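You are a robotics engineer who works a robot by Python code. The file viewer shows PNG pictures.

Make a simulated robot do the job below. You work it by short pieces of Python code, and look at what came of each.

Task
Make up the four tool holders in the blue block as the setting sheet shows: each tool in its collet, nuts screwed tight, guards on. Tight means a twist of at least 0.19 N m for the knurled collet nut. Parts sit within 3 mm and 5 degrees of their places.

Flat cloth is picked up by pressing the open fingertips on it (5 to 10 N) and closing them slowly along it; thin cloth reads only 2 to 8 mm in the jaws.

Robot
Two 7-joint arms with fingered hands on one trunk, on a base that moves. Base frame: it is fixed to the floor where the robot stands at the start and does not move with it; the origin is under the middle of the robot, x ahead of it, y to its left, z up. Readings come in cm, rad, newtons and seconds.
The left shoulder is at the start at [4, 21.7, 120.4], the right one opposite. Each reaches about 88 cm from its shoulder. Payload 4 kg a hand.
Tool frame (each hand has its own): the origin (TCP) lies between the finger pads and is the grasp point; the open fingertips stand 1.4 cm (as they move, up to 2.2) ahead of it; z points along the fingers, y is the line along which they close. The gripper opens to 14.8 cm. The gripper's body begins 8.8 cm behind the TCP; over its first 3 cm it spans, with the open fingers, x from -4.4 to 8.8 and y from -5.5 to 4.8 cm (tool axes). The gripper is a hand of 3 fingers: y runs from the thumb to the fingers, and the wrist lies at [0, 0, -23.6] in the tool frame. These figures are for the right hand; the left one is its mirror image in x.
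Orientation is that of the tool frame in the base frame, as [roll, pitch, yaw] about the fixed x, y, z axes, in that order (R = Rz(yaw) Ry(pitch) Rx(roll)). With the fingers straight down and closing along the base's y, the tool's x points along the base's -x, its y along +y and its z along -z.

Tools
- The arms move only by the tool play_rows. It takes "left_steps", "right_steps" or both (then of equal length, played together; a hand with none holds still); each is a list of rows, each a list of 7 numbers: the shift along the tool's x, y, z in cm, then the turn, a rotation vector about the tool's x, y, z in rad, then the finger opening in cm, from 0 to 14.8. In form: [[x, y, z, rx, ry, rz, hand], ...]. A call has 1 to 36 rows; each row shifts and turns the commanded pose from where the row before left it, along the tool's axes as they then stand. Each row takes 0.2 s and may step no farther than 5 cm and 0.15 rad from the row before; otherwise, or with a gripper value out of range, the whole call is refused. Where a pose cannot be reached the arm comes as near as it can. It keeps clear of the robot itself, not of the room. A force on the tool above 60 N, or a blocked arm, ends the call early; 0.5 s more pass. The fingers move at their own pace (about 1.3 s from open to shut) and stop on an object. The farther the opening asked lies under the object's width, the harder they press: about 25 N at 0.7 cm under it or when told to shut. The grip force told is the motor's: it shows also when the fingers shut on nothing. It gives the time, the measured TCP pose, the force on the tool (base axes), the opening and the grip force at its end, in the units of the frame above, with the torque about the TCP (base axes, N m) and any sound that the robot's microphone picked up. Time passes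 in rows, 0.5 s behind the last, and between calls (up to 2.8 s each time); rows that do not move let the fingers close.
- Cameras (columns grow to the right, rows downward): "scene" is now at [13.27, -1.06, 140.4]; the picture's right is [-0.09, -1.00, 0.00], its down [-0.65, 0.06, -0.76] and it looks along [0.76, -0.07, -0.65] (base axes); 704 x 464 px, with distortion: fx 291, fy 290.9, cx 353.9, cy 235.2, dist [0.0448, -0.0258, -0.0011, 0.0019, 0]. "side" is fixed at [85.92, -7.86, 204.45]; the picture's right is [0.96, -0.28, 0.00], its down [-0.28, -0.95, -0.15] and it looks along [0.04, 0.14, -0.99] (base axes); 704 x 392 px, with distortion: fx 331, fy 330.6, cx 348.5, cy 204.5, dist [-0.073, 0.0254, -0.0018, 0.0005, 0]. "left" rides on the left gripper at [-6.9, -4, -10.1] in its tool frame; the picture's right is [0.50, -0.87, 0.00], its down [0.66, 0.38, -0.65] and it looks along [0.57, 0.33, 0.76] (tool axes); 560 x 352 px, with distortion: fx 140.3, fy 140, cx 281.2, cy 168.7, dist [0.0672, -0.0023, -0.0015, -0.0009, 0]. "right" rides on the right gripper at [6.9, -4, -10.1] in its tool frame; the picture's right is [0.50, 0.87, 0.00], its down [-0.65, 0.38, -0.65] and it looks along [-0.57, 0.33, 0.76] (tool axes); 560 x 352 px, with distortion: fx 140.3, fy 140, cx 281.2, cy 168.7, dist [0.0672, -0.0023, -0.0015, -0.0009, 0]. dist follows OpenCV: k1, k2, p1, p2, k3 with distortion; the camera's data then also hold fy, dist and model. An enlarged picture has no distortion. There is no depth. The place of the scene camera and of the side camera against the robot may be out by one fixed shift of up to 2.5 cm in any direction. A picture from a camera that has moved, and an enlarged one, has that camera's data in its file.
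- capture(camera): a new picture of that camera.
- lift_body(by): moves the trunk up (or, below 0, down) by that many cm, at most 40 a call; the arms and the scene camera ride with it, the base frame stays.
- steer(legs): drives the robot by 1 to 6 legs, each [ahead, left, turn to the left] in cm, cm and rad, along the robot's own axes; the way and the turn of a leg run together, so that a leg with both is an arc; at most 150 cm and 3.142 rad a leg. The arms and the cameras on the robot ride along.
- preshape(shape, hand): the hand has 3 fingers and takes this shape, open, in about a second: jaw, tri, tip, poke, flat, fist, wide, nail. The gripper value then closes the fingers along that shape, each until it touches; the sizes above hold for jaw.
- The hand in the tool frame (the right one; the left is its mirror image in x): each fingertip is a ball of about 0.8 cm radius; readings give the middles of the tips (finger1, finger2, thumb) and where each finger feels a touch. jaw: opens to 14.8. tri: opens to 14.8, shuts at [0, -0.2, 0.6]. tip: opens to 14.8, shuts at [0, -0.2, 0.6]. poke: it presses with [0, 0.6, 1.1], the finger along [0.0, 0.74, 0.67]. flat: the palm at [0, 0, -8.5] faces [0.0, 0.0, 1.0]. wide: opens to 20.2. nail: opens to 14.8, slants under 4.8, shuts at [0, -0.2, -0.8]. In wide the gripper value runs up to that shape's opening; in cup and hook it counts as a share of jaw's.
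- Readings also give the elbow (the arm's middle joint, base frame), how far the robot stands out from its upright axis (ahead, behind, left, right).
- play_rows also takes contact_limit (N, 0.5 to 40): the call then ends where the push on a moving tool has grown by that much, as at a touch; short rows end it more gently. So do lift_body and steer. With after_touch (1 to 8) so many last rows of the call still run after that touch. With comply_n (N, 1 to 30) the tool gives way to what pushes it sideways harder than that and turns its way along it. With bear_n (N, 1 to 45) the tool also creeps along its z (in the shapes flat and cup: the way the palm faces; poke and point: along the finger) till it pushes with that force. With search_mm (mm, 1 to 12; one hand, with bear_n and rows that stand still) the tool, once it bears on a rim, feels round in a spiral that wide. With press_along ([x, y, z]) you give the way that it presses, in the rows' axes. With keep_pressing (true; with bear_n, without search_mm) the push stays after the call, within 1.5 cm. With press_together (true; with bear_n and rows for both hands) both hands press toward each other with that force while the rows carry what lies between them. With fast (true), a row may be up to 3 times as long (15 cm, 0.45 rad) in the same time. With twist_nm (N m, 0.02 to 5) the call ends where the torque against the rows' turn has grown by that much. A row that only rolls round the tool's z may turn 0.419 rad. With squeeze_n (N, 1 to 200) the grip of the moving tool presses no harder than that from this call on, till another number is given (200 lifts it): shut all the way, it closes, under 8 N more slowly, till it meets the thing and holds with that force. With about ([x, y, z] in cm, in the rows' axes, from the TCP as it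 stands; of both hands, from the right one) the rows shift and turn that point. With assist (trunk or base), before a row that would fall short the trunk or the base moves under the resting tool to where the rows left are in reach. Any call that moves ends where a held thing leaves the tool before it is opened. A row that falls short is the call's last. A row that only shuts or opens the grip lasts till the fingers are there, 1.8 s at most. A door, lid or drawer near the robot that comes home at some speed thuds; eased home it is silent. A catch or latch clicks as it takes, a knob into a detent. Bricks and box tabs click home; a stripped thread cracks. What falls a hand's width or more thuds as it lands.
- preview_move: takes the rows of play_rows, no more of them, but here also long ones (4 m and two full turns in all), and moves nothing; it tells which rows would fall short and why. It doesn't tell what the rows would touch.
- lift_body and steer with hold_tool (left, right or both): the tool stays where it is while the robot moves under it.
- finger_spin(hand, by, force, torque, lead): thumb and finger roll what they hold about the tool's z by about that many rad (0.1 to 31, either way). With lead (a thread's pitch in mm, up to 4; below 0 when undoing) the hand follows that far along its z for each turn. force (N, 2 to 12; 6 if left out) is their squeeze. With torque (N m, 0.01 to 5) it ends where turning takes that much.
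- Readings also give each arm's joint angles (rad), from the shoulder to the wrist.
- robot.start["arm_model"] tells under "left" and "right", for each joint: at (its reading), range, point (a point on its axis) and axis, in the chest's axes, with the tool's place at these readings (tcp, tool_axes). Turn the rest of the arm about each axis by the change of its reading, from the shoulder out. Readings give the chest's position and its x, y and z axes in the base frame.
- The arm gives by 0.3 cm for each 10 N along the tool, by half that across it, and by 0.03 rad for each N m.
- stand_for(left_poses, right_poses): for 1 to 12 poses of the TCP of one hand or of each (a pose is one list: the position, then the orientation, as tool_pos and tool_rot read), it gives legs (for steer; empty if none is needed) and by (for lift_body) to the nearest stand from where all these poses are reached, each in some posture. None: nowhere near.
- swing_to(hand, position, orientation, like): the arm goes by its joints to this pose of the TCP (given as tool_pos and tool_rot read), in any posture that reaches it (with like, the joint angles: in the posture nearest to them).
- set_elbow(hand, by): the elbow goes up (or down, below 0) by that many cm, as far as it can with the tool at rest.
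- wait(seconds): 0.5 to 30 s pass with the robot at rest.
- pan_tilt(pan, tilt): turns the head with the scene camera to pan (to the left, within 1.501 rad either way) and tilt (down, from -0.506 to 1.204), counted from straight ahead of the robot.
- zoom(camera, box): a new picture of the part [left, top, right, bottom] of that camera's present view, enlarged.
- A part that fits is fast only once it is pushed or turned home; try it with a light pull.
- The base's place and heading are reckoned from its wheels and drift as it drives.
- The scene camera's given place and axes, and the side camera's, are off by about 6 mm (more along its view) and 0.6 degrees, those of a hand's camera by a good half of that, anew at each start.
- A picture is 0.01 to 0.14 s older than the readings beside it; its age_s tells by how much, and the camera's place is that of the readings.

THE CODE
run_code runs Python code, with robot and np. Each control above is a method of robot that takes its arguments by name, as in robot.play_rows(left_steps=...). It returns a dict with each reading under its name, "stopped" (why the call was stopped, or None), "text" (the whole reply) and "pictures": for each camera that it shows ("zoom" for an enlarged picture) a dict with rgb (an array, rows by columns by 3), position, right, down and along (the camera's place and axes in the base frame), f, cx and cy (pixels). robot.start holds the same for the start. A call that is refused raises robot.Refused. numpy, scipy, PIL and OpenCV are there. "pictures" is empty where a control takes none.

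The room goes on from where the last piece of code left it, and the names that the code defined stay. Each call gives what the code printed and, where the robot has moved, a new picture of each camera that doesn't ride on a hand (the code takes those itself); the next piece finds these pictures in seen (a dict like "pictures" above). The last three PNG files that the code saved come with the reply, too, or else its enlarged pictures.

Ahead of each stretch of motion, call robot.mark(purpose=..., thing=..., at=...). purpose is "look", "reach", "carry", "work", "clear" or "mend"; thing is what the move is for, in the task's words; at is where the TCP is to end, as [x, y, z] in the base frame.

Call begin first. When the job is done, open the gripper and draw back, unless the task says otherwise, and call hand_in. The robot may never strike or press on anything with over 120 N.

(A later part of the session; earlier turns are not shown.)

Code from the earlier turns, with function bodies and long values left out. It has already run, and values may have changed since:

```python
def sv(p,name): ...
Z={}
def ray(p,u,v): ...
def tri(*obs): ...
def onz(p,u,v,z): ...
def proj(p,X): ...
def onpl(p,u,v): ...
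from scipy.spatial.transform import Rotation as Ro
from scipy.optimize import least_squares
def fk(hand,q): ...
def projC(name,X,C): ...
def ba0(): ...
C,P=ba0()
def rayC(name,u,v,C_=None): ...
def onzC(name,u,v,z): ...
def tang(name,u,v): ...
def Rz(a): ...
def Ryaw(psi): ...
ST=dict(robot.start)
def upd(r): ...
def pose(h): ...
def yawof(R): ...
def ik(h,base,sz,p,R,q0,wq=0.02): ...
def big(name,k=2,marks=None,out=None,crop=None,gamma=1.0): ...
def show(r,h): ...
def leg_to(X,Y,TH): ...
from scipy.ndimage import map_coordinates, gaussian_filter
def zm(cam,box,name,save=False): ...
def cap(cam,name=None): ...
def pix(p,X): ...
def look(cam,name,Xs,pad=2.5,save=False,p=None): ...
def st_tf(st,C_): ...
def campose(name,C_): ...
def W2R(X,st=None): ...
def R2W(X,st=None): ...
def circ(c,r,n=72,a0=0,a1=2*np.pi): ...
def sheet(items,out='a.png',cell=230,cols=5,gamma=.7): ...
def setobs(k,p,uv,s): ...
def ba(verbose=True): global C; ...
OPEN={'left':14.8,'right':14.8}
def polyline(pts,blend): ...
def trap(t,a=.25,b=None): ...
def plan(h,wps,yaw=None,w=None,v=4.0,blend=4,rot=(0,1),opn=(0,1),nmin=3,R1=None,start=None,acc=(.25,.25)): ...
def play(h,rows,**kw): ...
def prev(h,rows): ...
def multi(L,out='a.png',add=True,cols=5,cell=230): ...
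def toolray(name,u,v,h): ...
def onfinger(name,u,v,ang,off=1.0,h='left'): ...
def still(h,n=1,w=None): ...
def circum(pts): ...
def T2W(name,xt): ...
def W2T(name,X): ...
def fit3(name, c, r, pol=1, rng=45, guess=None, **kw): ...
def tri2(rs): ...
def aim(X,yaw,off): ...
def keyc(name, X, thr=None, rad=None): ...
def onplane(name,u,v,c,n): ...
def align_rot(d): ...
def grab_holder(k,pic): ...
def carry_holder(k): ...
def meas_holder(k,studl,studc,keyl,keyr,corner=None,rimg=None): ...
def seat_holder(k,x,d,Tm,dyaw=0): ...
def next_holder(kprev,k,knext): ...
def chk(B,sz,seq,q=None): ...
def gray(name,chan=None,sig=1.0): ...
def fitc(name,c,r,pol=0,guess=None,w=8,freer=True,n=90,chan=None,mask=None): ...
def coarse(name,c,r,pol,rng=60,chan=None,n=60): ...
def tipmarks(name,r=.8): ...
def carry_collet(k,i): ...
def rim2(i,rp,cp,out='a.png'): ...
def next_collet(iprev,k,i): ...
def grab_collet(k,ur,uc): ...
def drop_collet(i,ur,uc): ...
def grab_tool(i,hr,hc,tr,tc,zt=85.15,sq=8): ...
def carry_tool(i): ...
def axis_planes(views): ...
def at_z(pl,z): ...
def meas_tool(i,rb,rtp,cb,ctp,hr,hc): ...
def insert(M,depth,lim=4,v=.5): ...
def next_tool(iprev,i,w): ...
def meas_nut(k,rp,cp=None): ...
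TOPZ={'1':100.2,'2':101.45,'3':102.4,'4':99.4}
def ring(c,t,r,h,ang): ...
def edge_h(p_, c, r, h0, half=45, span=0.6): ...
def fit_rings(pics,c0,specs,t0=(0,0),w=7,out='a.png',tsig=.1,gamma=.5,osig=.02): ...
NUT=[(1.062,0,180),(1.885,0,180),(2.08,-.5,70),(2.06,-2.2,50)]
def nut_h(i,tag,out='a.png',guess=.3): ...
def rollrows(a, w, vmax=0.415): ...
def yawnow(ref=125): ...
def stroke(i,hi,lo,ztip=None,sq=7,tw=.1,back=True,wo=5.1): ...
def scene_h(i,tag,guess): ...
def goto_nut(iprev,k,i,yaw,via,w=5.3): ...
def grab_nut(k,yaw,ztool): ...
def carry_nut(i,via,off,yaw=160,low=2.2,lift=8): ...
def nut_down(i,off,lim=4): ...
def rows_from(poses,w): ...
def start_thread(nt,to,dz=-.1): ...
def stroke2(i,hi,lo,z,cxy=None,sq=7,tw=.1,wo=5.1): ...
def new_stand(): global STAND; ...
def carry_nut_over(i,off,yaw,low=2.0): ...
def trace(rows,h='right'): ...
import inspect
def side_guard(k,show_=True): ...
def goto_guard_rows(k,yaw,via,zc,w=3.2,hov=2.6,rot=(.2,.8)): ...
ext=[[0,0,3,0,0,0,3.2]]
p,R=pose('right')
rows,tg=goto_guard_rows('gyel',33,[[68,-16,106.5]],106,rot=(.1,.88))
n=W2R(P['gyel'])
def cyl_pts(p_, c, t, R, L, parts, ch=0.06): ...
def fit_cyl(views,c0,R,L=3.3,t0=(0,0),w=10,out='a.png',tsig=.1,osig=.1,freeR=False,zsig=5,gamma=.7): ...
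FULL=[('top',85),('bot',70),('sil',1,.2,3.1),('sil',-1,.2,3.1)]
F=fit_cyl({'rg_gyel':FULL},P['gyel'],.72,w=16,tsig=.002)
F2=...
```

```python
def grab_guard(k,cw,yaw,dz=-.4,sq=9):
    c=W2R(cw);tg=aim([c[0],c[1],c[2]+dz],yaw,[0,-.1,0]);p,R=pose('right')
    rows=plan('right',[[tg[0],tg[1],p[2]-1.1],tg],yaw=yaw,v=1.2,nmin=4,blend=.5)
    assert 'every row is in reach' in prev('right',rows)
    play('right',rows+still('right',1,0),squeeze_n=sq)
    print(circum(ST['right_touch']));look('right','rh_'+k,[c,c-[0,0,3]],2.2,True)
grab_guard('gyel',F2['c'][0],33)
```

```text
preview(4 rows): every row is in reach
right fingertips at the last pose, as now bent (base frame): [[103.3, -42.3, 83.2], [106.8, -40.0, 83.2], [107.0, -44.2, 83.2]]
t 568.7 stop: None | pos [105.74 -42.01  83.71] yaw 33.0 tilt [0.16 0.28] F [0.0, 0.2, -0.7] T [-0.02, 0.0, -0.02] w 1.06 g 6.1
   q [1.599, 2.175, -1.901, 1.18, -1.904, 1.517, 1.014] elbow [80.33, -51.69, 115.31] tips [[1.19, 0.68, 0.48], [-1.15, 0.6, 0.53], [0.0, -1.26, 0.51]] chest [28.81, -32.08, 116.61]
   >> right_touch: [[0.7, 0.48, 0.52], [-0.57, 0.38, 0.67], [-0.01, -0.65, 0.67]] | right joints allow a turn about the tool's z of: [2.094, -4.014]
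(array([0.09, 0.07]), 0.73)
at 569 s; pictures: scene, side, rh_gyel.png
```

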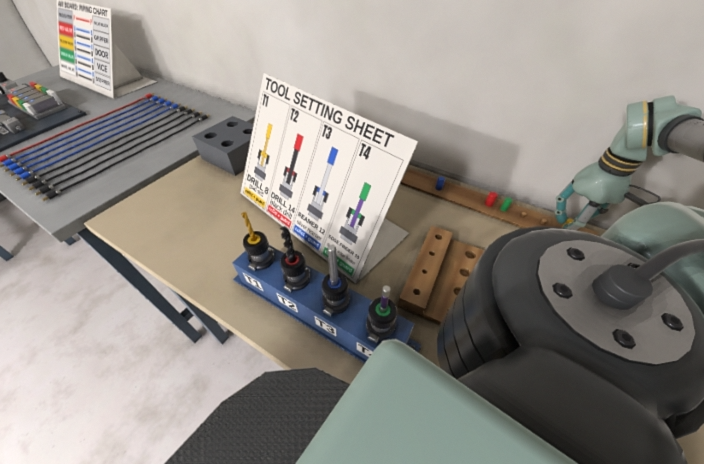

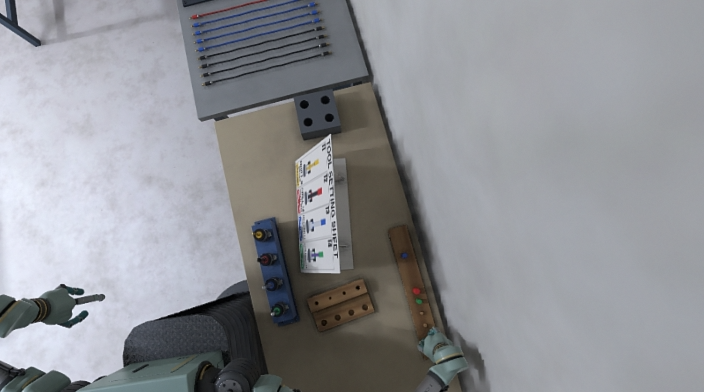

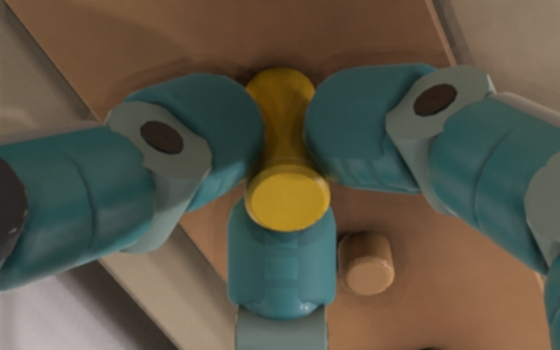

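```python
GL=3.2
def carry_guard_rows(i,yaw,via,zc=108.0,gap=.9,top=-.42,off=(.05,0),rot=(.1,.9),up=0):
    p,R=pose('right');T=W2R(P['K'+i]+[0,.05,0]);tg=aim([T[0],T[1],TOPZ[i]+gap+GL+top],yaw,[off[0],off[1],0])
    w=([[p[0],p[1],p[2]+up]] if up else [])+[[v[0],v[1],v[2] or zc] for v in via]+[[tg[0],tg[1],zc],tg]
    return plan('right',w,yaw=yaw,v=4.2,blend=([2.5] if up else [])+[10]*len(via)+[3],rot=rot,acc=(.3,.35)),tg
T=W2R(P['K1']);robot.mark(purpose='carry',thing='yellow guard onto the T1 drill',at=[T[0],T[1],100.1])
r=robot.lift_body(by=5.0,contact_limit=8);show(r,'right')
rows,tg=carry_guard_rows('1',125,[[84,-29,103],[67,-13,108.5]])
prev('right',rows+[[0,0,4,0,0,0,0]]);print(np.round(trace(rows),1))
p,R=pose('right');look('right','rl_gyel',[p,p-[0,0,3]],2.2,True)
```

```text
t 572.4 stop: None | pos [105.72 -42.04  88.74] yaw 33.0 tilt [0.16 0.28] F [-0.2, -0.3, 0.6] T [-0.01, -0.01, 0.01] w 0.95 g 6.1
   q [1.604, 2.176, -1.897, 1.18, -1.913, 1.525, 1.012] elbow [80.34, -51.8, 119.77] tips [[1.19, 0.68, 0.48], [-1.15, 0.6, 0.53], [0.0, -1.2, 0.68]] chest [28.78, -32.01, 121.53]
   >> right_touch: [[0.55, 0.48, 0.48], [-0.57, 0.38, 0.59], [0.01, -0.64, 0.65]]
preview(29 rows): right hand would fall short: row 15, 16 (row 15: joint 4 at its end (1 is at the shoulder); short by 0.9 cm and 0.017 rad; another posture of the arm reaches the last pose; with assist the robot looks for a place from which the rows are in reach)
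right fingertips at the last pose, as now bent (base frame): [[59.1, 6.3, 99.6], [57.9, 8.2, 99.5], [60.0, 8.3, 99.5]]
[[105.5 -41.9  88.9  33. ]
 [105.  -41.6  89.2  33. ]
 [104.1 -41.1  89.8  33. ]
 [102.8 -40.3  90.7  34. ]
 [101.2 -39.3  91.7  36. ]
 [ 99.1 -38.1  93.1  39. ]
 [ 96.8 -36.7  94.6  43. ]
 [ 94.  -35.   96.4  48. ]
 [ 91.  -33.2  98.4  53. ]
 [ 87.9 -31.2 100.3  58. ]
 [ 84.9 -29.  102.   64. ]
 [ 81.8 -26.7 103.4  69. ]
 [ 78.9 -24.1 104.6  74. ]
 [ 75.9 -21.4 105.6  79. ]
 [ 73.  -18.6 106.5  84. ]
 [ 70.3 -15.6 107.3  89. ]
 [ 67.9 -12.4 107.9  94. ]
 [ 65.8  -8.9 108.2 100. ]
 [ 64.1  -5.3 108.3 105. ]
 [ 62.8  -2.  108.2 110. ]
 [ 61.7   1.  108.2 115. ]
 [ 60.7   3.5 108.1 119. ]
 [ 59.9   5.7 108.  122. ]
 [ 59.3   7.2 107.1 124. ]
 [ 59.1   7.7 105.8 125. ]
 [ 59.1   7.8 104.7 125. ]
 [ 59.1   7.8 104.1 125. ]
 [ 59.1   7.8 103.9 125. ]]
at 572 s; pictures: scene, side, rl_gyel.png
```

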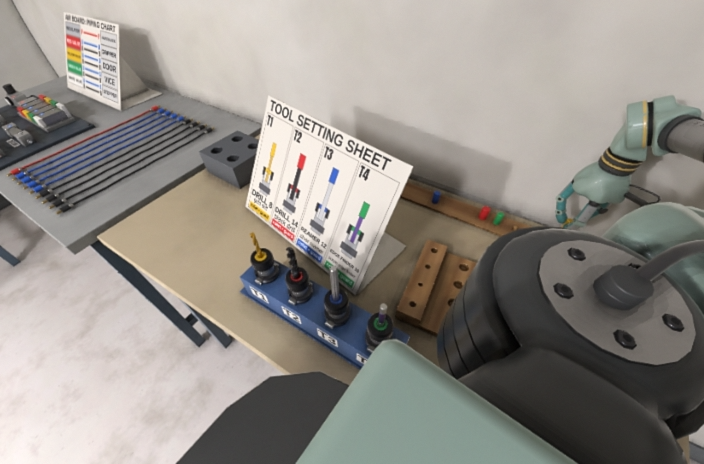

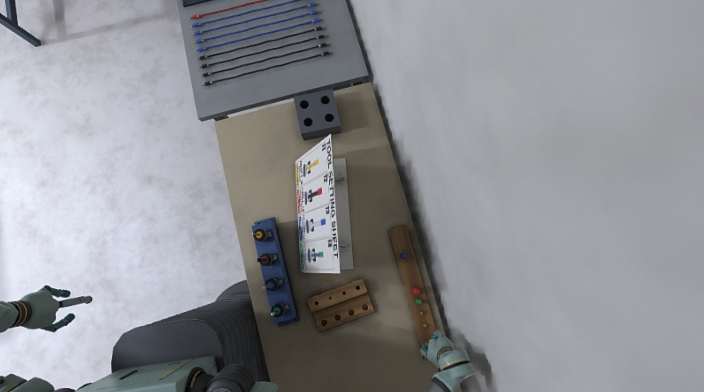

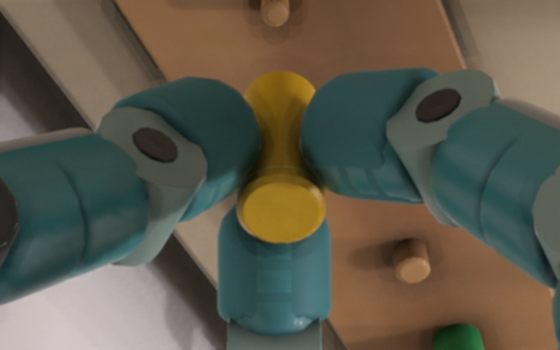

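```python
rows,tg=carry_guard_rows('1',125,[[86,-27,105],[71,-11.5,110.5]])
t=prev('right',rows+[[0,0,4,0,0,0,0]]);print(np.round(trace(rows),1)[8:22])
assert 'every row is in reach' in t
play('right',rows)
def look_guard(i,tag=''):
    p,R=pose('right');T=W2R(P['K'+i]);top=np.array([T[0],T[1],TOPZ[i]])
    look('right','rk_'+i+tag,[top-[0,0,2],p+[0,0,.5]],1.6,True);look('scene','ck_'+i+tag,[top-[0,0,1.5],p+[0,0,.3]],1.6,True)
look_guard('1')
```

```text
preview(29 rows): every row is in reach
right fingertips at the last pose, as now bent (base frame): [[59.2, 6.3, 99.6], [57.9, 8.2, 99.5], [60.0, 8.3, 99.5]]
[[ 92.7 -32.1  99.5  53. ]
 [ 89.9 -29.9 101.6  58. ]
 [ 87.2 -27.6 103.5  64. ]
 [ 84.4 -25.1 105.2  69. ]
 [ 81.6 -22.4 106.5  74. ]
 [ 78.8 -19.6 107.6  79. ]
 [ 76.1 -16.7 108.6  84. ]
 [ 73.4 -13.7 109.3  89. ]
 [ 70.9 -10.5 109.7  94. ]
 [ 68.5  -7.2 109.7 100. ]
 [ 66.3  -3.9 109.5 105. ]
 [ 64.4  -0.9 109.1 110. ]
 [ 62.8   1.8 108.8 115. ]
 [ 61.4   4.1 108.5 119. ]]
t 579.1 stop: None | pos [ 59.09   7.66 104.16] yaw 125.0 tilt [0.15 0.04] F [0.2, -0.7, -0.5] T [0.03, -0.03, 0.02] w 0.93 g 6.5
   q [1.452, 0.927, -1.197, 2.065, -2.381, 2.349, 1.121] elbow [80.31, -9.09, 120.16] tips [[1.19, 0.68, 0.48], [-1.08, 0.65, 0.59], [0.0, -1.2, 0.68]] chest [28.69, -31.71, 121.83]
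   >> right_touch: [[0.74, 0.46, 0.49], [-0.58, 0.37, 0.55], [0.0, -0.64, 0.64]] | right joints allow a turn about the tool's z of: [2.269, -4.363]
at 579 s; pictures: scene, side, rk_1.png, ck_1.png
```

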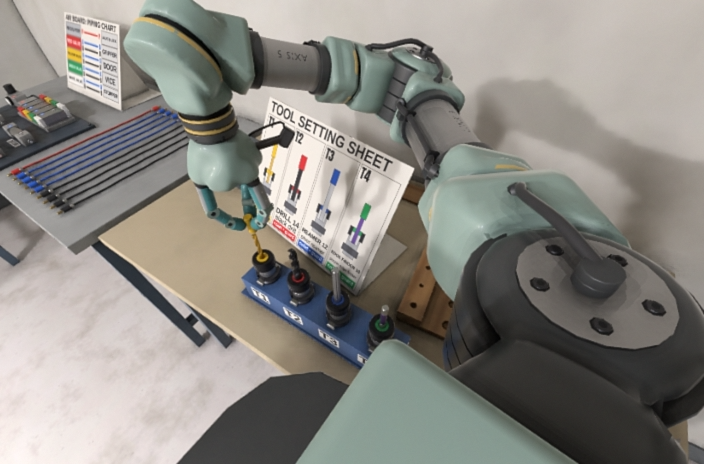

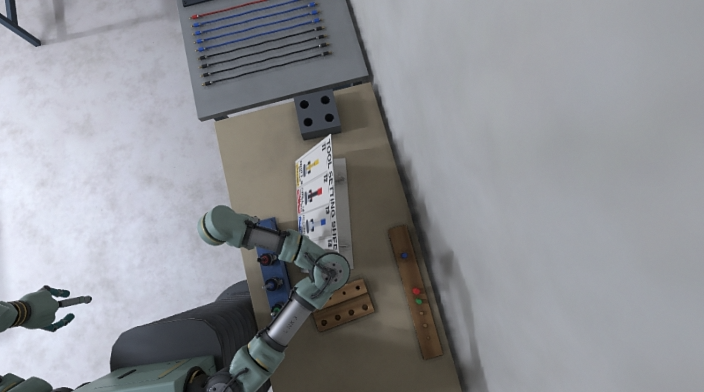

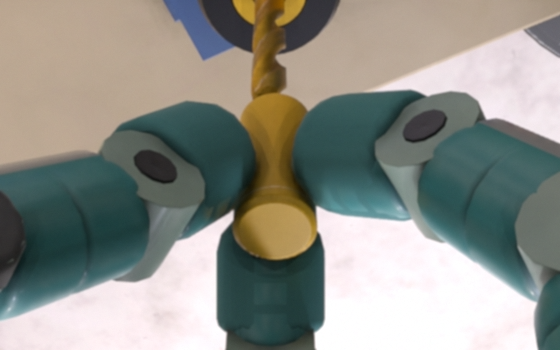

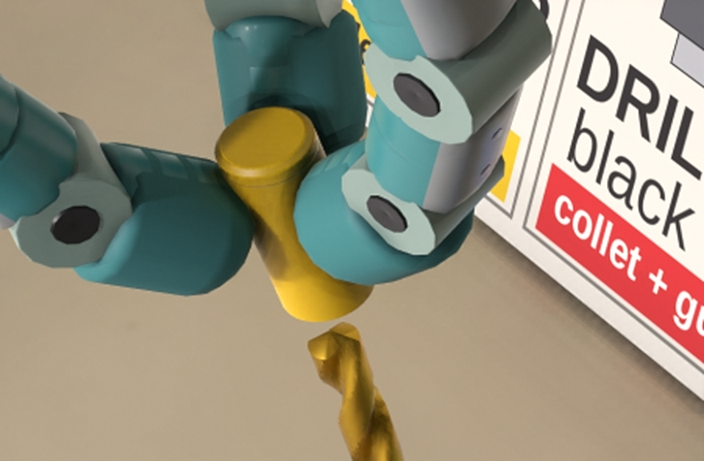

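```python
TR={'1':.4,'2':.7,'3':.6,'4':.5}
def meas_guard(i,k,Rg,tag='',hv=None,sv_=None,top=-.42,w=12):
    p,R=pose('right');K=W2R(P['K'+i]);tp=np.array([K[0],K[1],TOPZ[i]]);rk,ck='rk_'+i+tag,'ck_'+i+tag
    look('right',rk,[tp-[0,0,1.5],p+[0,0,.5]],1.3);look('scene',ck,[tp-[0,0,1.5],p+[0,0,.3]],1.4)
    look('right','rN'+i,[K],3.0);look('scene','cN'+i,[K],3.0)
    cs_,t,q=fit_rings(['rN'+i,'cN'+i],P['K'+i]-[0,0,.03],NUT[:2],w=10,out='b.png',tsig=.002)
    Kc=[onzC(n_,*projC(n_,c_,C),P['K'+i][2]-.03) for n_,c_ in zip(['rN'+i,'cN'+i],cs_)];print('nut vs model',[np.round(x-P['K'+i],2) for x in Kc],round(q,2))
    hv=hv or [('top',80),('bot',65)];sv_=sv_ or [('top',85),('bot',75)]
    F=fit_cyl({rk:hv,ck:sv_},T2W(rk,[.05,0,top]),Rg,L=GL,w=w,out=None,osig=.05)
    d=np.array([F['t'][0],F['t'][1],1]);d/=np.linalg.norm(d)
    bots=[c-d*GL for c in F['c']];A=[];s=[];items=[]
    for n_,kc,b,c,vw in zip([rk,ck],Kc,bots,F['c'],[hv,sv_]):
        o,_=campose(n_,C);v=(b-o)[:2];v/=np.linalg.norm(v);nrm=np.array([-v[1],v[0]]);A.append(nrm);s.append(nrm@(kc-b)[:2])
        ax=np.array([[kc[0]+sg*TR[i]*nrm[0],kc[1]+sg*TR[i]*nrm[1],z] for sg in(-1,1) for z in np.linspace(TOPZ[i]-2.5,TOPZ[i],14)])
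        items.append((n_,n_,[np.concatenate([projC(n_,a,C) for a,_ in cyl_pts(n_,c,F['t'],Rg,GL,vw)]),projC(n_,ax,C),projC(n_,circ([kc[0],kc[1],TOPZ[i]],TR[i],24),C)]))
    dl=np.linalg.solve(np.array(A),np.array(s));sheet(items,'a.png',cell=700,gamma=.8)
    b,_=tri2([rayC(n_,*projC(n_,x,C)) for n_,x in zip([rk,ck],bots)])
    print('q',round(F['q'],2),'lean deg',np.round(np.degrees(F['t']),2),'shift',np.round(dl,3),'bottom',np.round(b,2),'gap',round(b[2]-TOPZ[i],2),'cam diff',np.round(bots[1]-bots[0],2),'top in tool',np.round(W2T(rk,F['c'][0]),2))
    return dict(a=b,d=d,dl=dl,gap=b[2]-TOPZ[i],F=F,Kc=Kc)
M=meas_guard('1','gyel',.715)
```

```text
nut vs model [array([-0.05,  0.17, -0.03]), array([-0.15, -0.02, -0.03])] 0.73
q 0.88 lean deg [-3.2   1.63] shift [-0.022  0.205] bottom [ 60.24   7.06 101.27] gap 1.07 cam diff [-0.08  0.02  0.01] top in tool [-0.07  0.07 -0.35]
at 579 s; pictures: b.png, a.png
```

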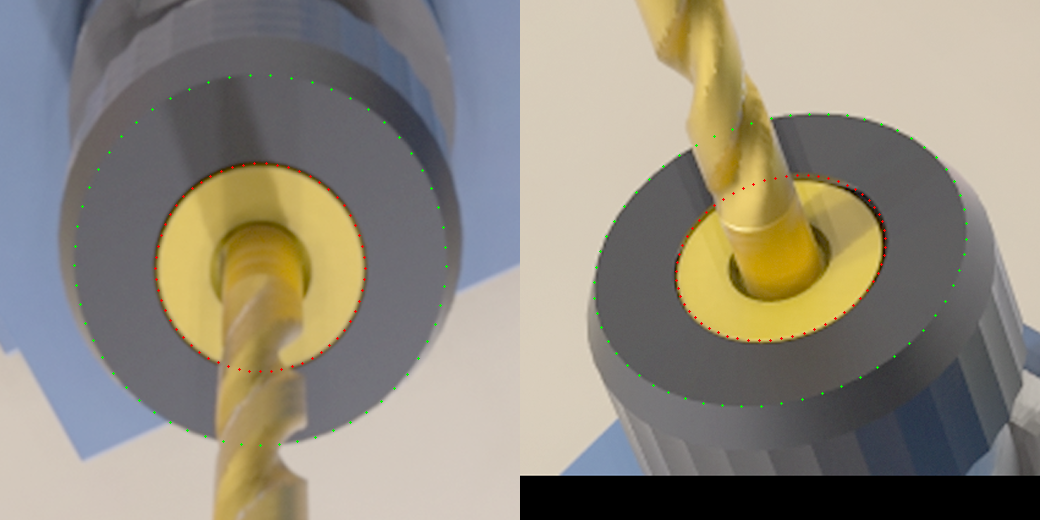

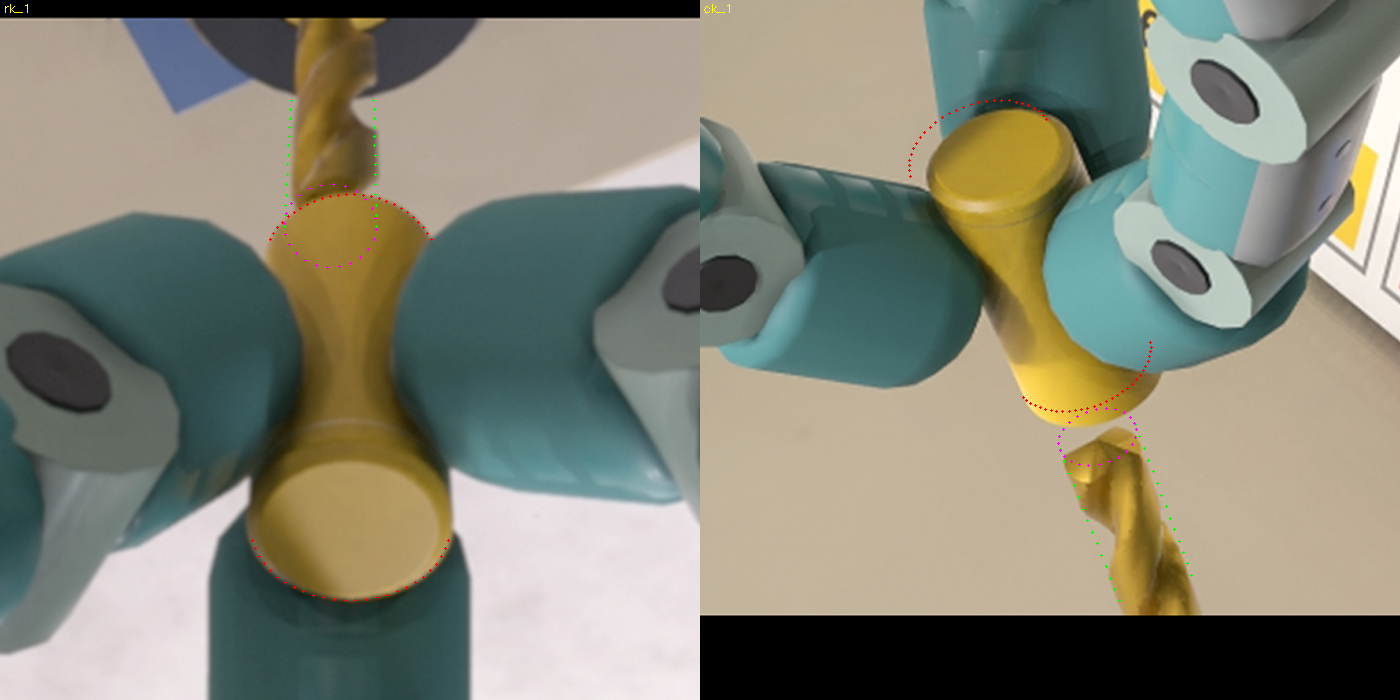

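```python
def gchan(name,k):
    a=np.asarray(Z[name]['rgb']).astype(float)+6;s=a.sum(2);r,g,b=[a[...,j]/s for j in range(3)]
    return gaussian_filter({'gyel':(r+g)/2-b+(r-g)*.5,'gred':r-(g+b)/2,'gblue':b-(r+g)/2-(g-r)*.5,'ggreen':g-(r*.3+b*.7)}[k],1.5)
def coarse_cyl(name,k,c,Rg,parts,t=(0,0),rng=45):
    gy,gx=np.gradient(gchan(name,k));o=cyl_pts(name,c,np.array(t,float),Rg,GL,parts);X=np.concatenate([a for a,b in o]);T=np.concatenate([b for a,b in o])
    uv=projC(name,X,C);tt=projC(name,X+T,C)-uv;nn=np.stack([tt[:,1],-tt[:,0]],1);nn/=np.linalg.norm(nn,axis=1)[:,None]
    mid=projC(name,c-[0,0,GL/2],C);nn*=np.sign(np.sum(nn*(uv-mid),1))[:,None]
    s=np.arange(-rng,rng+1,1.5);D=np.stack(np.meshgrid(s,s),-1).reshape(-1,2);q=uv[None]+D[:,None]
    g=-(map_coordinates(gx,[q[...,1],q[...,0]],order=1)*nn[:,0]+map_coordinates(gy,[q[...,1],q[...,0]],order=1)*nn[:,1])
    sc=(np.sign(g)*np.sqrt(np.abs(g))).mean(1);u=projC(name,c,C)+D[sc.argmax()];o_,d_=rayC(name,*u);return o_+d_*((c-o_)@d_)
src=inspect.getsource(fit_cyl).replace("x=np.array([*c0,*t0,R,L]+[0,0,0]*(m-1),float)","x=np.array([*c0,*t0,R,L]+(list(o0) if o0 is not None else [0,0,0]*(m-1)),float)").replace("gamma=.7):","gamma=.7,o0=None):")
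exec(src);SRC_fit_cyl=src
src=inspect.getsource(meas_guard).replace("F=fit_cyl({rk:hv,ck:sv_},T2W(rk,[.05,0,top]),Rg,L=GL,w=w,out=None,osig=.05)","c0=T2W(rk,[.05,0,top]);c1=coarse_cyl(rk,k,c0,Rg,hv,rng=24);c2=coarse_cyl(ck,k,c1,Rg,sv_)\n    F=fit_cyl({rk:hv,ck:sv_},c1,Rg,L=GL,w=w,out=None,osig=.1,o0=c2-c1)").replace("w=12","w=8")
exec(src);SRC_meas_guard=src
M=meas_guard('1','gyel',.715)
```

```text
nut vs model [array([-0.05,  0.17, -0.03]), array([-0.15, -0.01, -0.03])] 0.74
q 0.95 lean deg [-1.55  0.94] shift [-0.068  0.231] bottom [ 60.21   7.03 101.13] gap 0.93 cam diff [-0.44 -0.47  0.15] top in tool [ 0.1  -0.03 -0.56]
at 579 s; pictures: b.png, a.png
```

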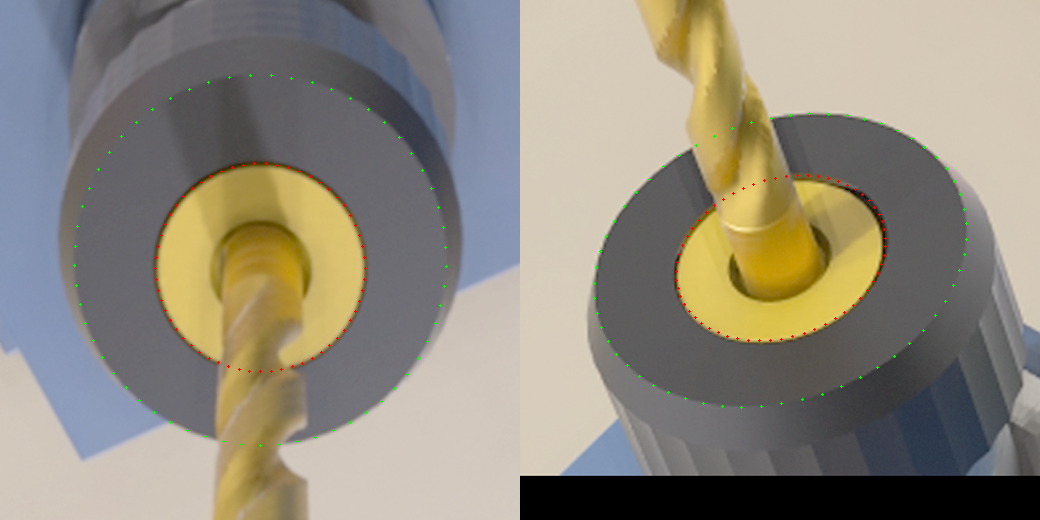

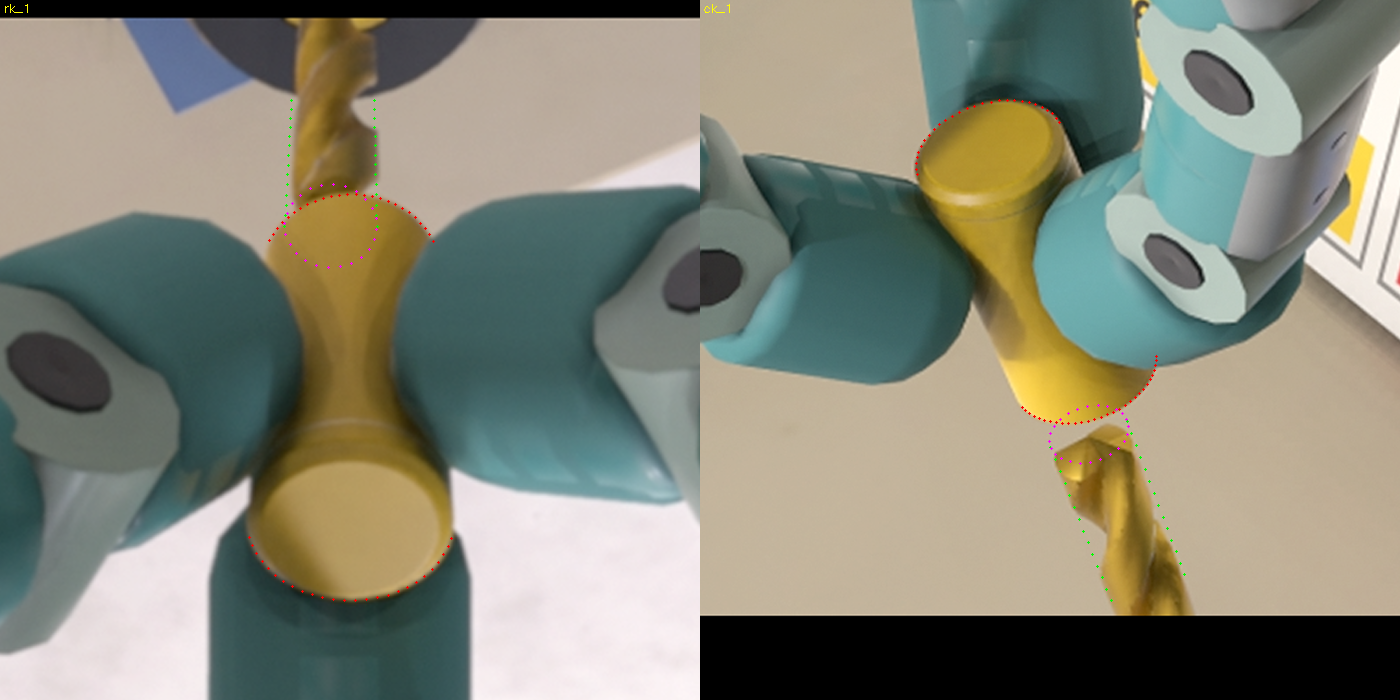

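```python
M['dl']=M['dl']*.9
dep=insert(M,3.3,lim=4,v=.5)
look_guard('1','b')
```

```text
t 582.5 stop: stopped in row 12 (right hand): the force on the tool changed by as much as was asked; the commanded pose now lies on the row's line, as far along as the tool got | pos [ 59.12   7.84 100.1 ] yaw 125.1 tilt [-1.74  1.02] F [-0.2, -0.5, 1.7] T [0.01, 0.0, 0.03] w 0.92 g 8.4
   q [1.319, 0.949, -1.164, 2.079, -2.396, 2.229, 1.164] elbow [80.47, -10.18, 117.33] tips [[1.19, 0.68, 0.48], [-0.97, 0.66, 0.63], [0.04, -1.07, 0.61]] chest [28.68, -31.72, 121.82]
   >> right_touch: [[0.7, 0.4, 0.54], [-0.5, 0.42, 0.58], [-0.06, -0.67, 0.58]] | right joints allow a turn about the tool's z of: [2.094, -4.363] | stopped in row 12 (right hand): the force on the tool changed by as much as was asked; the commanded pose now lies on the row's line, as far along as the tool got
depth in 3.13 xy off [0.01 0.02]
at 583 s; pictures: scene, side, rk_1b.png, ck_1b.png
```

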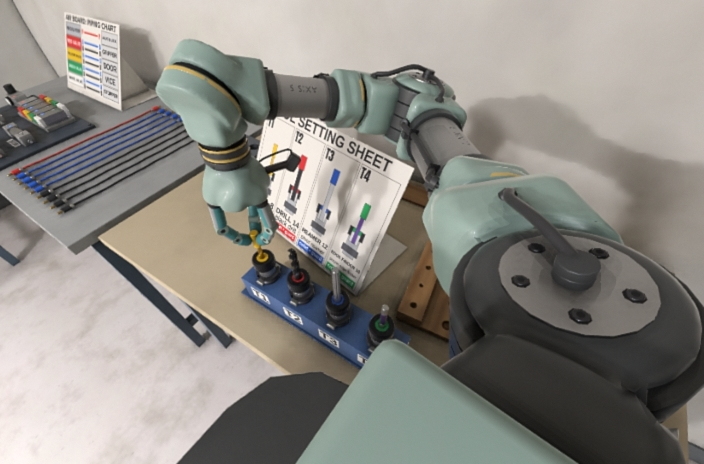

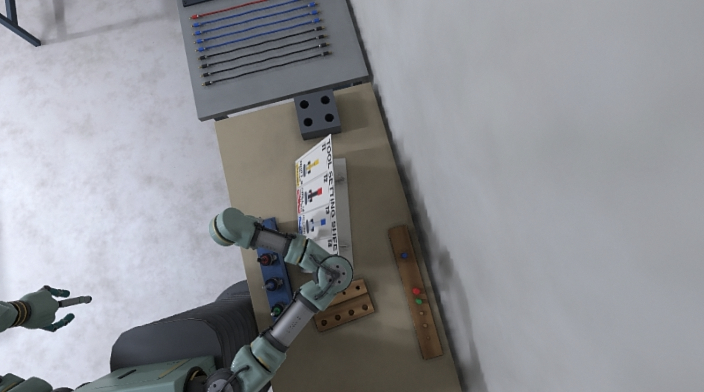

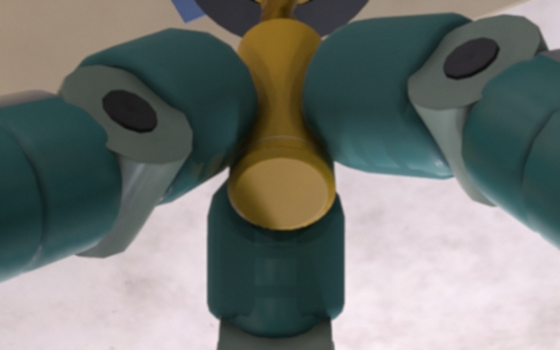

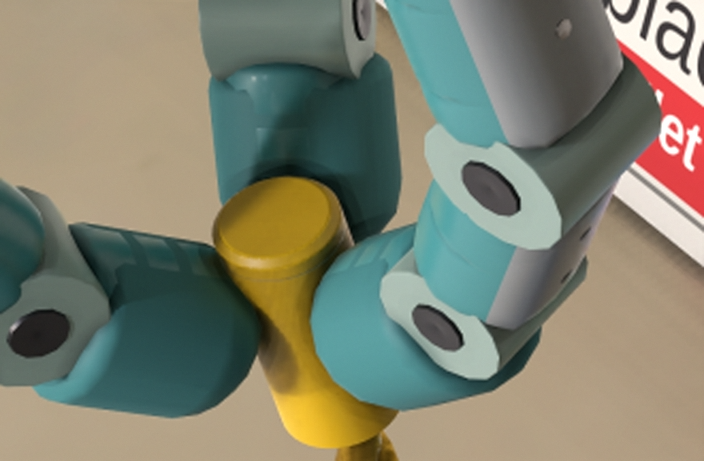

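```python
M2=meas_guard('1','gyel',.715,'b',top=-.6)
print('top z',M2['a'][2]+GL,'over tool top',M2['a'][2]+GL-TOPZ['1'])
```

```text
nut vs model [array([-0.08,  0.06, -0.03]), array([-0.15, -0.  , -0.03])] 0.75
q 0.96 lean deg [ 0.62 -0.18] shift [-0.031 -0.   ] bottom [60.16  7.18 97.12] gap -3.08 cam diff [-0.58 -0.29 -0.01] top in tool [ 0.34 -0.07 -0.79]
top z 100.32134096573849 over tool top 0.12134096573848296
at 583 s; pictures: b.png, a.png
```

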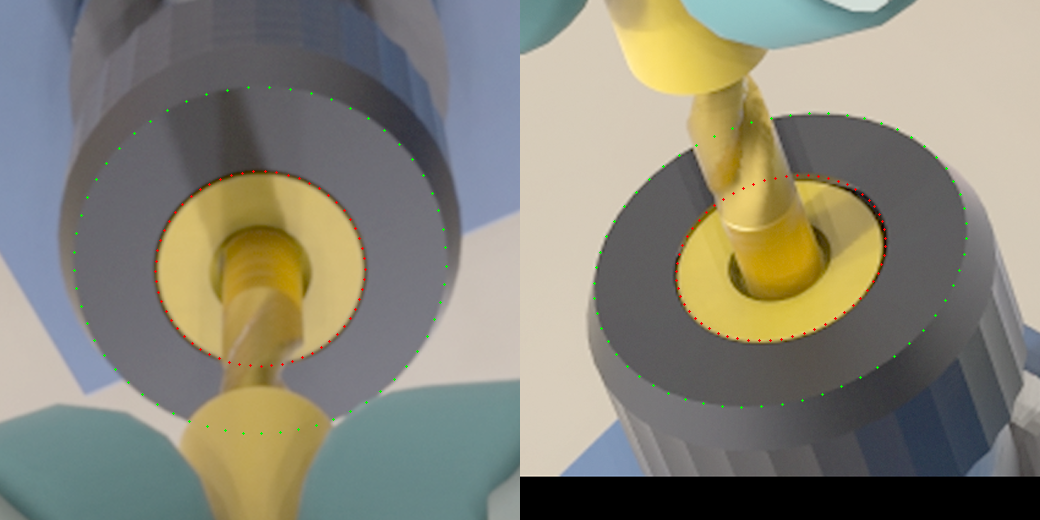

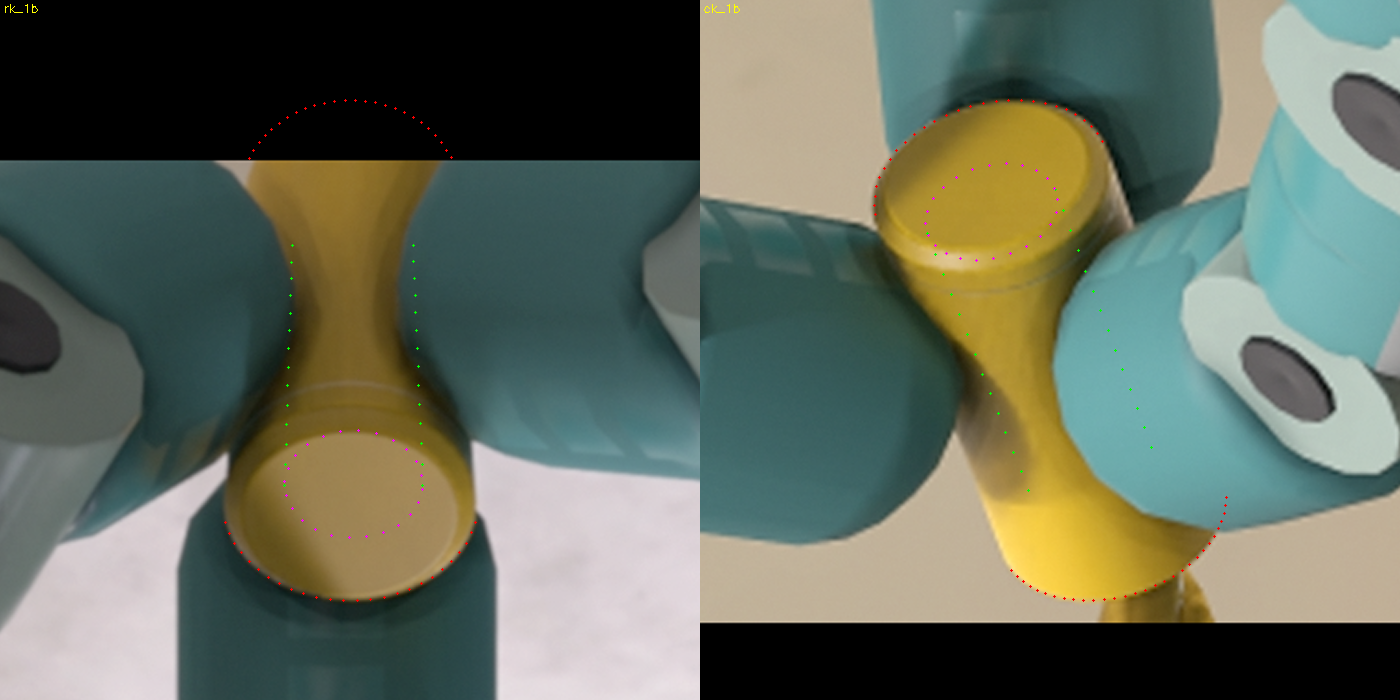

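```python
p,R=pose('right');robot.mark(purpose='work',thing='press the yellow guard home on T1',at=list(p-[0,0,.3]))
dn=R.T@np.array([0,0,-1.])
r=play('right',still('right',1,0)+[[*(dn*.12),0,0,0,0]]*5,squeeze_n=20,contact_limit=9)
print(r['text'][-600:])
```

```text
t 584.5 stop: stopped in row 6 (right hand): the force on the tool changed by as much as was asked; the commanded pose now lies on the row's line, as far along as the tool got | pos [59.1   7.95 99.93] yaw 125.1 tilt [-1.74  1.02] F [0.4, -0.2, 2.9] T [0.0, 0.04, -0.01] w 0.98 g 20.0
   q [1.318, 0.949, -1.164, 2.075, -2.396, 2.225, 1.162] elbow [80.47, -10.18, 117.33] tips [[1.17, 0.72, 0.5], [-0.97, 0.59, 0.55], [-0.02, -0.92, 0.48]] chest [28.68, -31.71, 121.82]
   >> right_touch: [[0.76, 0.57, 0.54], [-0.59, 0.34, 0.56], [-0.01, -0.53, 0.51]] | right joints allow a turn about the tool's z of: [2.094, -4.363] | stopped in row 6 (right hand): the force on the tool changed by as much as was asked; the commanded pose now lies on the row's line, as far along as the tool got
es: [1.318, 0.949, -1.164, 2.075, -2.396, 2.225, 1.162]
right_elbow: [80.47, -10.18, 117.33]
right joints allow a turn about the tool's z of: [2.094, -4.363]
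trunk travel left (down, up): [-38.9, 11.6]
robot x, y, heading: [28.83, -31.96, 1.474]
stands out: [48.3, 27.6, 57.7, 57.1]
chest position: [28.68, -31.71, 121.82]
chest axes: [[0.097, 0.9953, -0.0037], [-0.9953, 0.097, 0.0], [0.0004, 0.0037, 1.0]]
head pan, tilt: [-0.922, 0.85]
stopped in row 6 (right hand): the force on the tool changed by as much as was asked; the commanded pose now lies on the row's line, as far along as the tool got
at 585 s; pictures: scene, side
```

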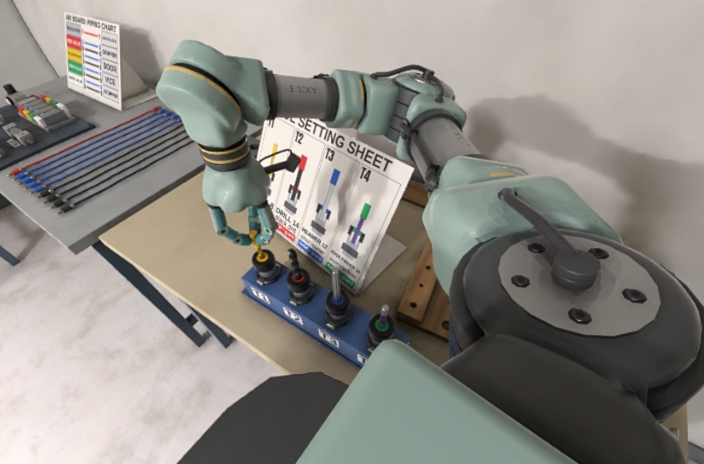

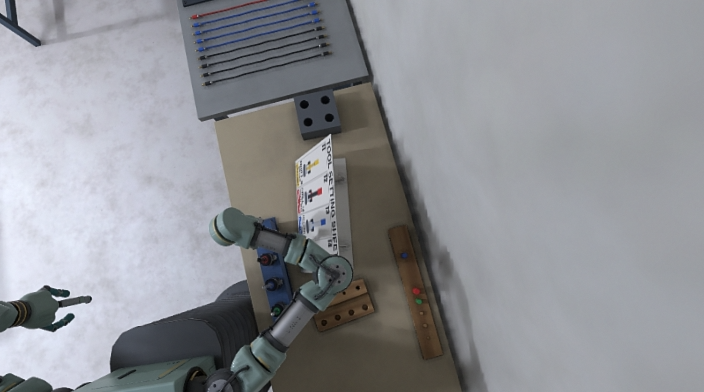

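```python
def guard_h(i,k,Rg,guess,tag='h'):
    # height of the guard's top on the holder's axis, from the scene camera
    K=W2R(P['K'+i]);tp=np.array([K[0],K[1],TOPZ[i]+guess]);n_='c'+tag+i;look('scene',n_,[tp,tp-[0,0,GL]],1.6);look('scene','cN'+i,[K],3.0)
    cs_,t,q=fit_rings(['cN'+i],P['K'+i]-[0,0,.03],NUT[:2],w=10,out=None,tsig=.002);kc=onzC('cN'+i,*projC('cN'+i,cs_[0],C),P['K'+i][2]-.03)
    v=[('top',85),('bot',70)];c=coarse_cyl(n_,k,np.array([kc[0],kc[1],tp[2]]),Rg,v);F=fit_cyl({n_:v},c,Rg,L=GL,w=7,out='a.png',tsig=.01)
    x,e=tri2([rayC(n_,*projC(n_,F['c'][0],C)),(kc,np.array([0,0,1.]))]);print('guard top over tool top',round(x[2]-TOPZ[i],2),'off axis',round(2*e[0],2),'q',round(F['q'],2));return x[2]-TOPZ[i]
guard_h('1','gyel',.715,.2)
p,R=pose('right');robot.mark(purpose='work',thing='light pull on the yellow guard',at=list(p+[0,0,.4]))
r=play('right',[[*(-dn*.12),0,0,0,0]]*4+still('right',2,0),contact_limit=5.5);print(ST['right_mean force'])
guard_h('1','gyel',.715,.4)
```

```text
guard top over tool top 0.27 off axis 0.0 q 1.0
t 585.9 stop: None | pos [ 59.04   7.87 100.47] yaw 125.0 tilt [-1.72  0.9 ] F [0.7, -0.9, 0.5] T [-0.01, 0.01, -0.01] w 0.94 g 14.1
   q [1.326, 0.949, -1.164, 2.08, -2.393, 2.234, 1.164] elbow [80.7, -10.09, 117.58] tips [[1.2, 0.66, 0.46], [-0.97, 0.59, 0.55], [-0.01, -1.06, 0.48]] chest [28.69, -31.71, 121.83]
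   >> right_touch: [[0.72, 0.5, 0.48], [-0.6, 0.44, 0.63], [-0.02, -0.68, 0.57]] | right joints allow a turn about the tool's z of: [2.094, -4.363]
[0.01, 0.24, 0.34]
guard top over tool top 0.44 off axis 0.07 q 0.98
at 586 s; pictures: scene, side, a.png
```

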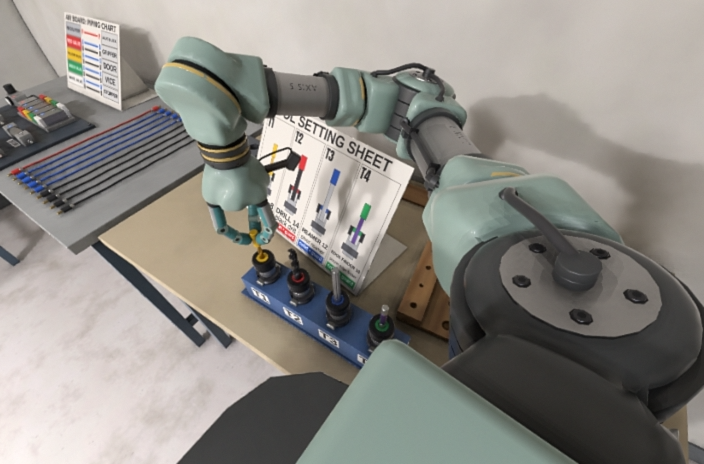

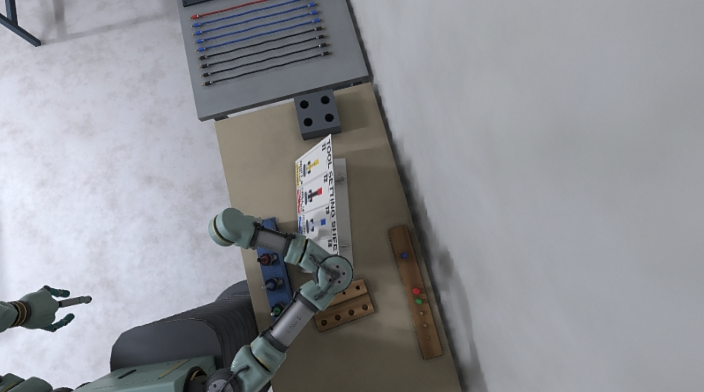

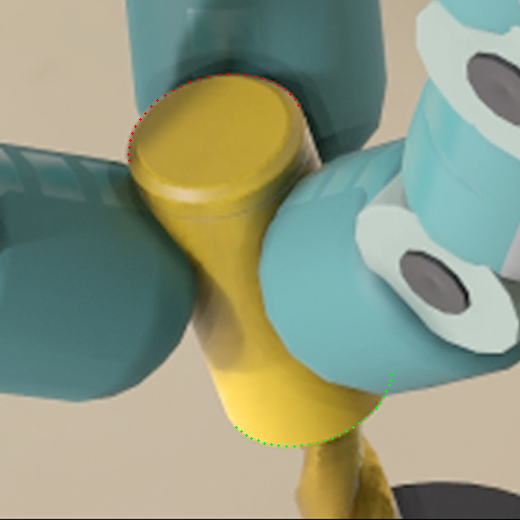

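```python
p,R=pose('right');robot.mark(purpose='work',thing='press the yellow guard home on T1',at=list(p-[0,0,.7]))
r=play('right',[[*(dn*.15),0,0,0,0]]*9,squeeze_n=25,contact_limit=20)
print([l for l in r['text'].split('\n') if 'sound' in l or 'click' in l or 'heard' in l])
guard_h('1','gyel',.715,.25)
```

```text
t 588.3 stop: None | pos [58.81  7.87 99.83] yaw 124.8 tilt [-1.88  1.34] F [-0.6, 0.0, 18.7] T [-0.02, 0.02, -0.01] w 1.02 g 24.6
   q [1.307, 0.949, -1.162, 2.079, -2.4, 2.215, 1.169] elbow [80.52, -10.02, 116.88] tips [[1.11, 0.67, 0.41], [-1.08, 0.58, 0.5], [-0.04, -0.98, 0.4]] chest [28.52, -31.96, 121.85]
   >> right_touch: [[0.67, 0.56, 0.46], [-0.55, 0.49, 0.51], [-0.01, -0.45, 0.6]] | right joints allow a turn about the tool's z of: [2.094, -4.363]
[]
guard top over tool top 0.07 off axis 0.1 q 0.96
at 588 s; pictures: scene, side, a.png
```

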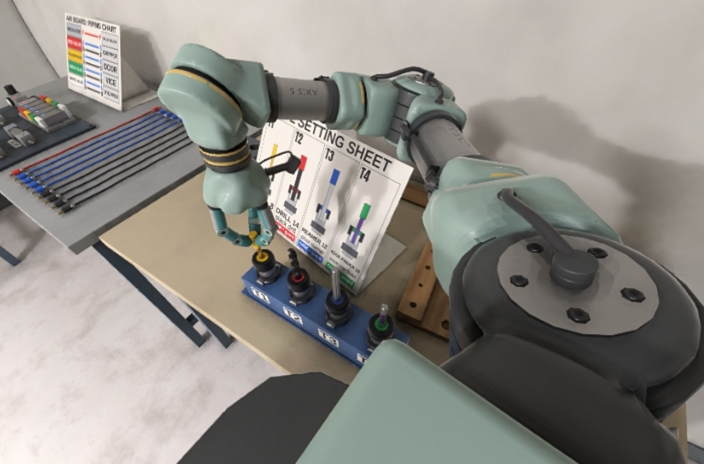

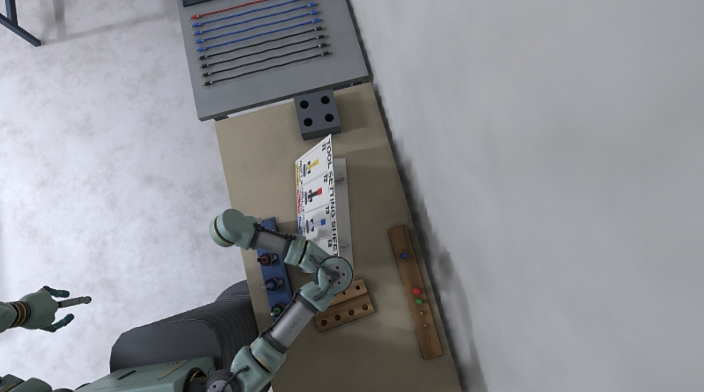

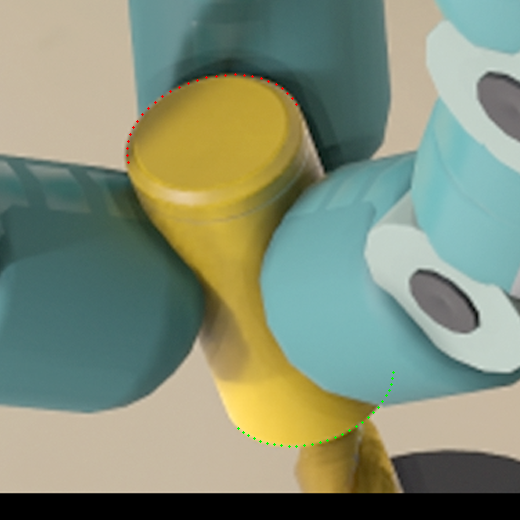

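```python
SRC_meas_guard=SRC_meas_guard.replace("look('right',rk,[tp-[0,0,1.5],p+[0,0,.5]],1.3);look('scene',ck,[tp-[0,0,1.5],p+[0,0,.3]],1.4)","lo=np.array([K[0],K[1],min(tp[2]-1.5,p[2]-3.6)]);look('right',rk,[lo,p+[0,0,.7]],1.3);look('scene',ck,[lo,p+[0,0,.6]],1.4)");exec(SRC_meas_guard)
M2=meas_guard('1','gyel',.715,'b',top=-.7);print('over tool top',M2['a'][2]+GL-TOPZ['1'])
p,R=pose('right');robot.mark(purpose='work',thing='light pull on the yellow guard',at=list(p+[0,0,.5]))
r=play('right',[[*(-dn*.2),0,0,0,0]]*5+still('right',2,0),squeeze_n=15);print(ST['right_mean force'])
M2=meas_guard('1','gyel',.715,'b',top=-.7);print('over tool top',M2['a'][2]+GL-TOPZ['1'])
```

```text
nut vs model [array([-0.13,  0.04, -0.03]), array([-0.16, -0.02, -0.03])] 0.79
q 0.93 lean deg [-0.36 -0.49] shift [0.148 0.066] bottom [59.93  7.07 97.18] gap -3.02 cam diff [-0.34 -0.27  0.09] top in tool [ 0.32  0.08 -0.86]
over tool top 0.17895766566063287
t 590.0 stop: None | pos [58.93  7.85 99.93] yaw 125.0 tilt [-1.64  0.88] F [0.9, 0.1, 1.4] T [-0.02, 0.02, 0.01] w 1.04 g 10.4
   q [1.318, 0.949, -1.166, 2.08, -2.396, 2.225, 1.169] elbow [80.79, -9.73, 117.09] tips [[1.12, 0.67, 0.46], [-0.97, 0.6, 0.54], [-0.03, -1.09, 0.48]] chest [28.68, -31.63, 121.86]
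   >> right_touch: [[0.69, 0.57, 0.51], [-0.54, 0.37, 0.57], [-0.03, -0.58, 0.55]] | right joints allow a turn about the tool's z of: [2.094, -4.363]
[-0.46, -0.1, 1.83]
nut vs model [array([-0.13,  0.18, -0.03]), array([-0.15, -0.01, -0.03])] 0.72
q 0.95 lean deg [-0.32 -0.86] shift [0.032 0.065] bottom [60.06  7.17 97.14] gap -3.06 cam diff [-0.38 -0.51  0.26] top in tool [ 0.19  0.01 -0.71]
over tool top 0.14341834227967354
at 590 s; pictures: scene, side, b.png, a.png
```

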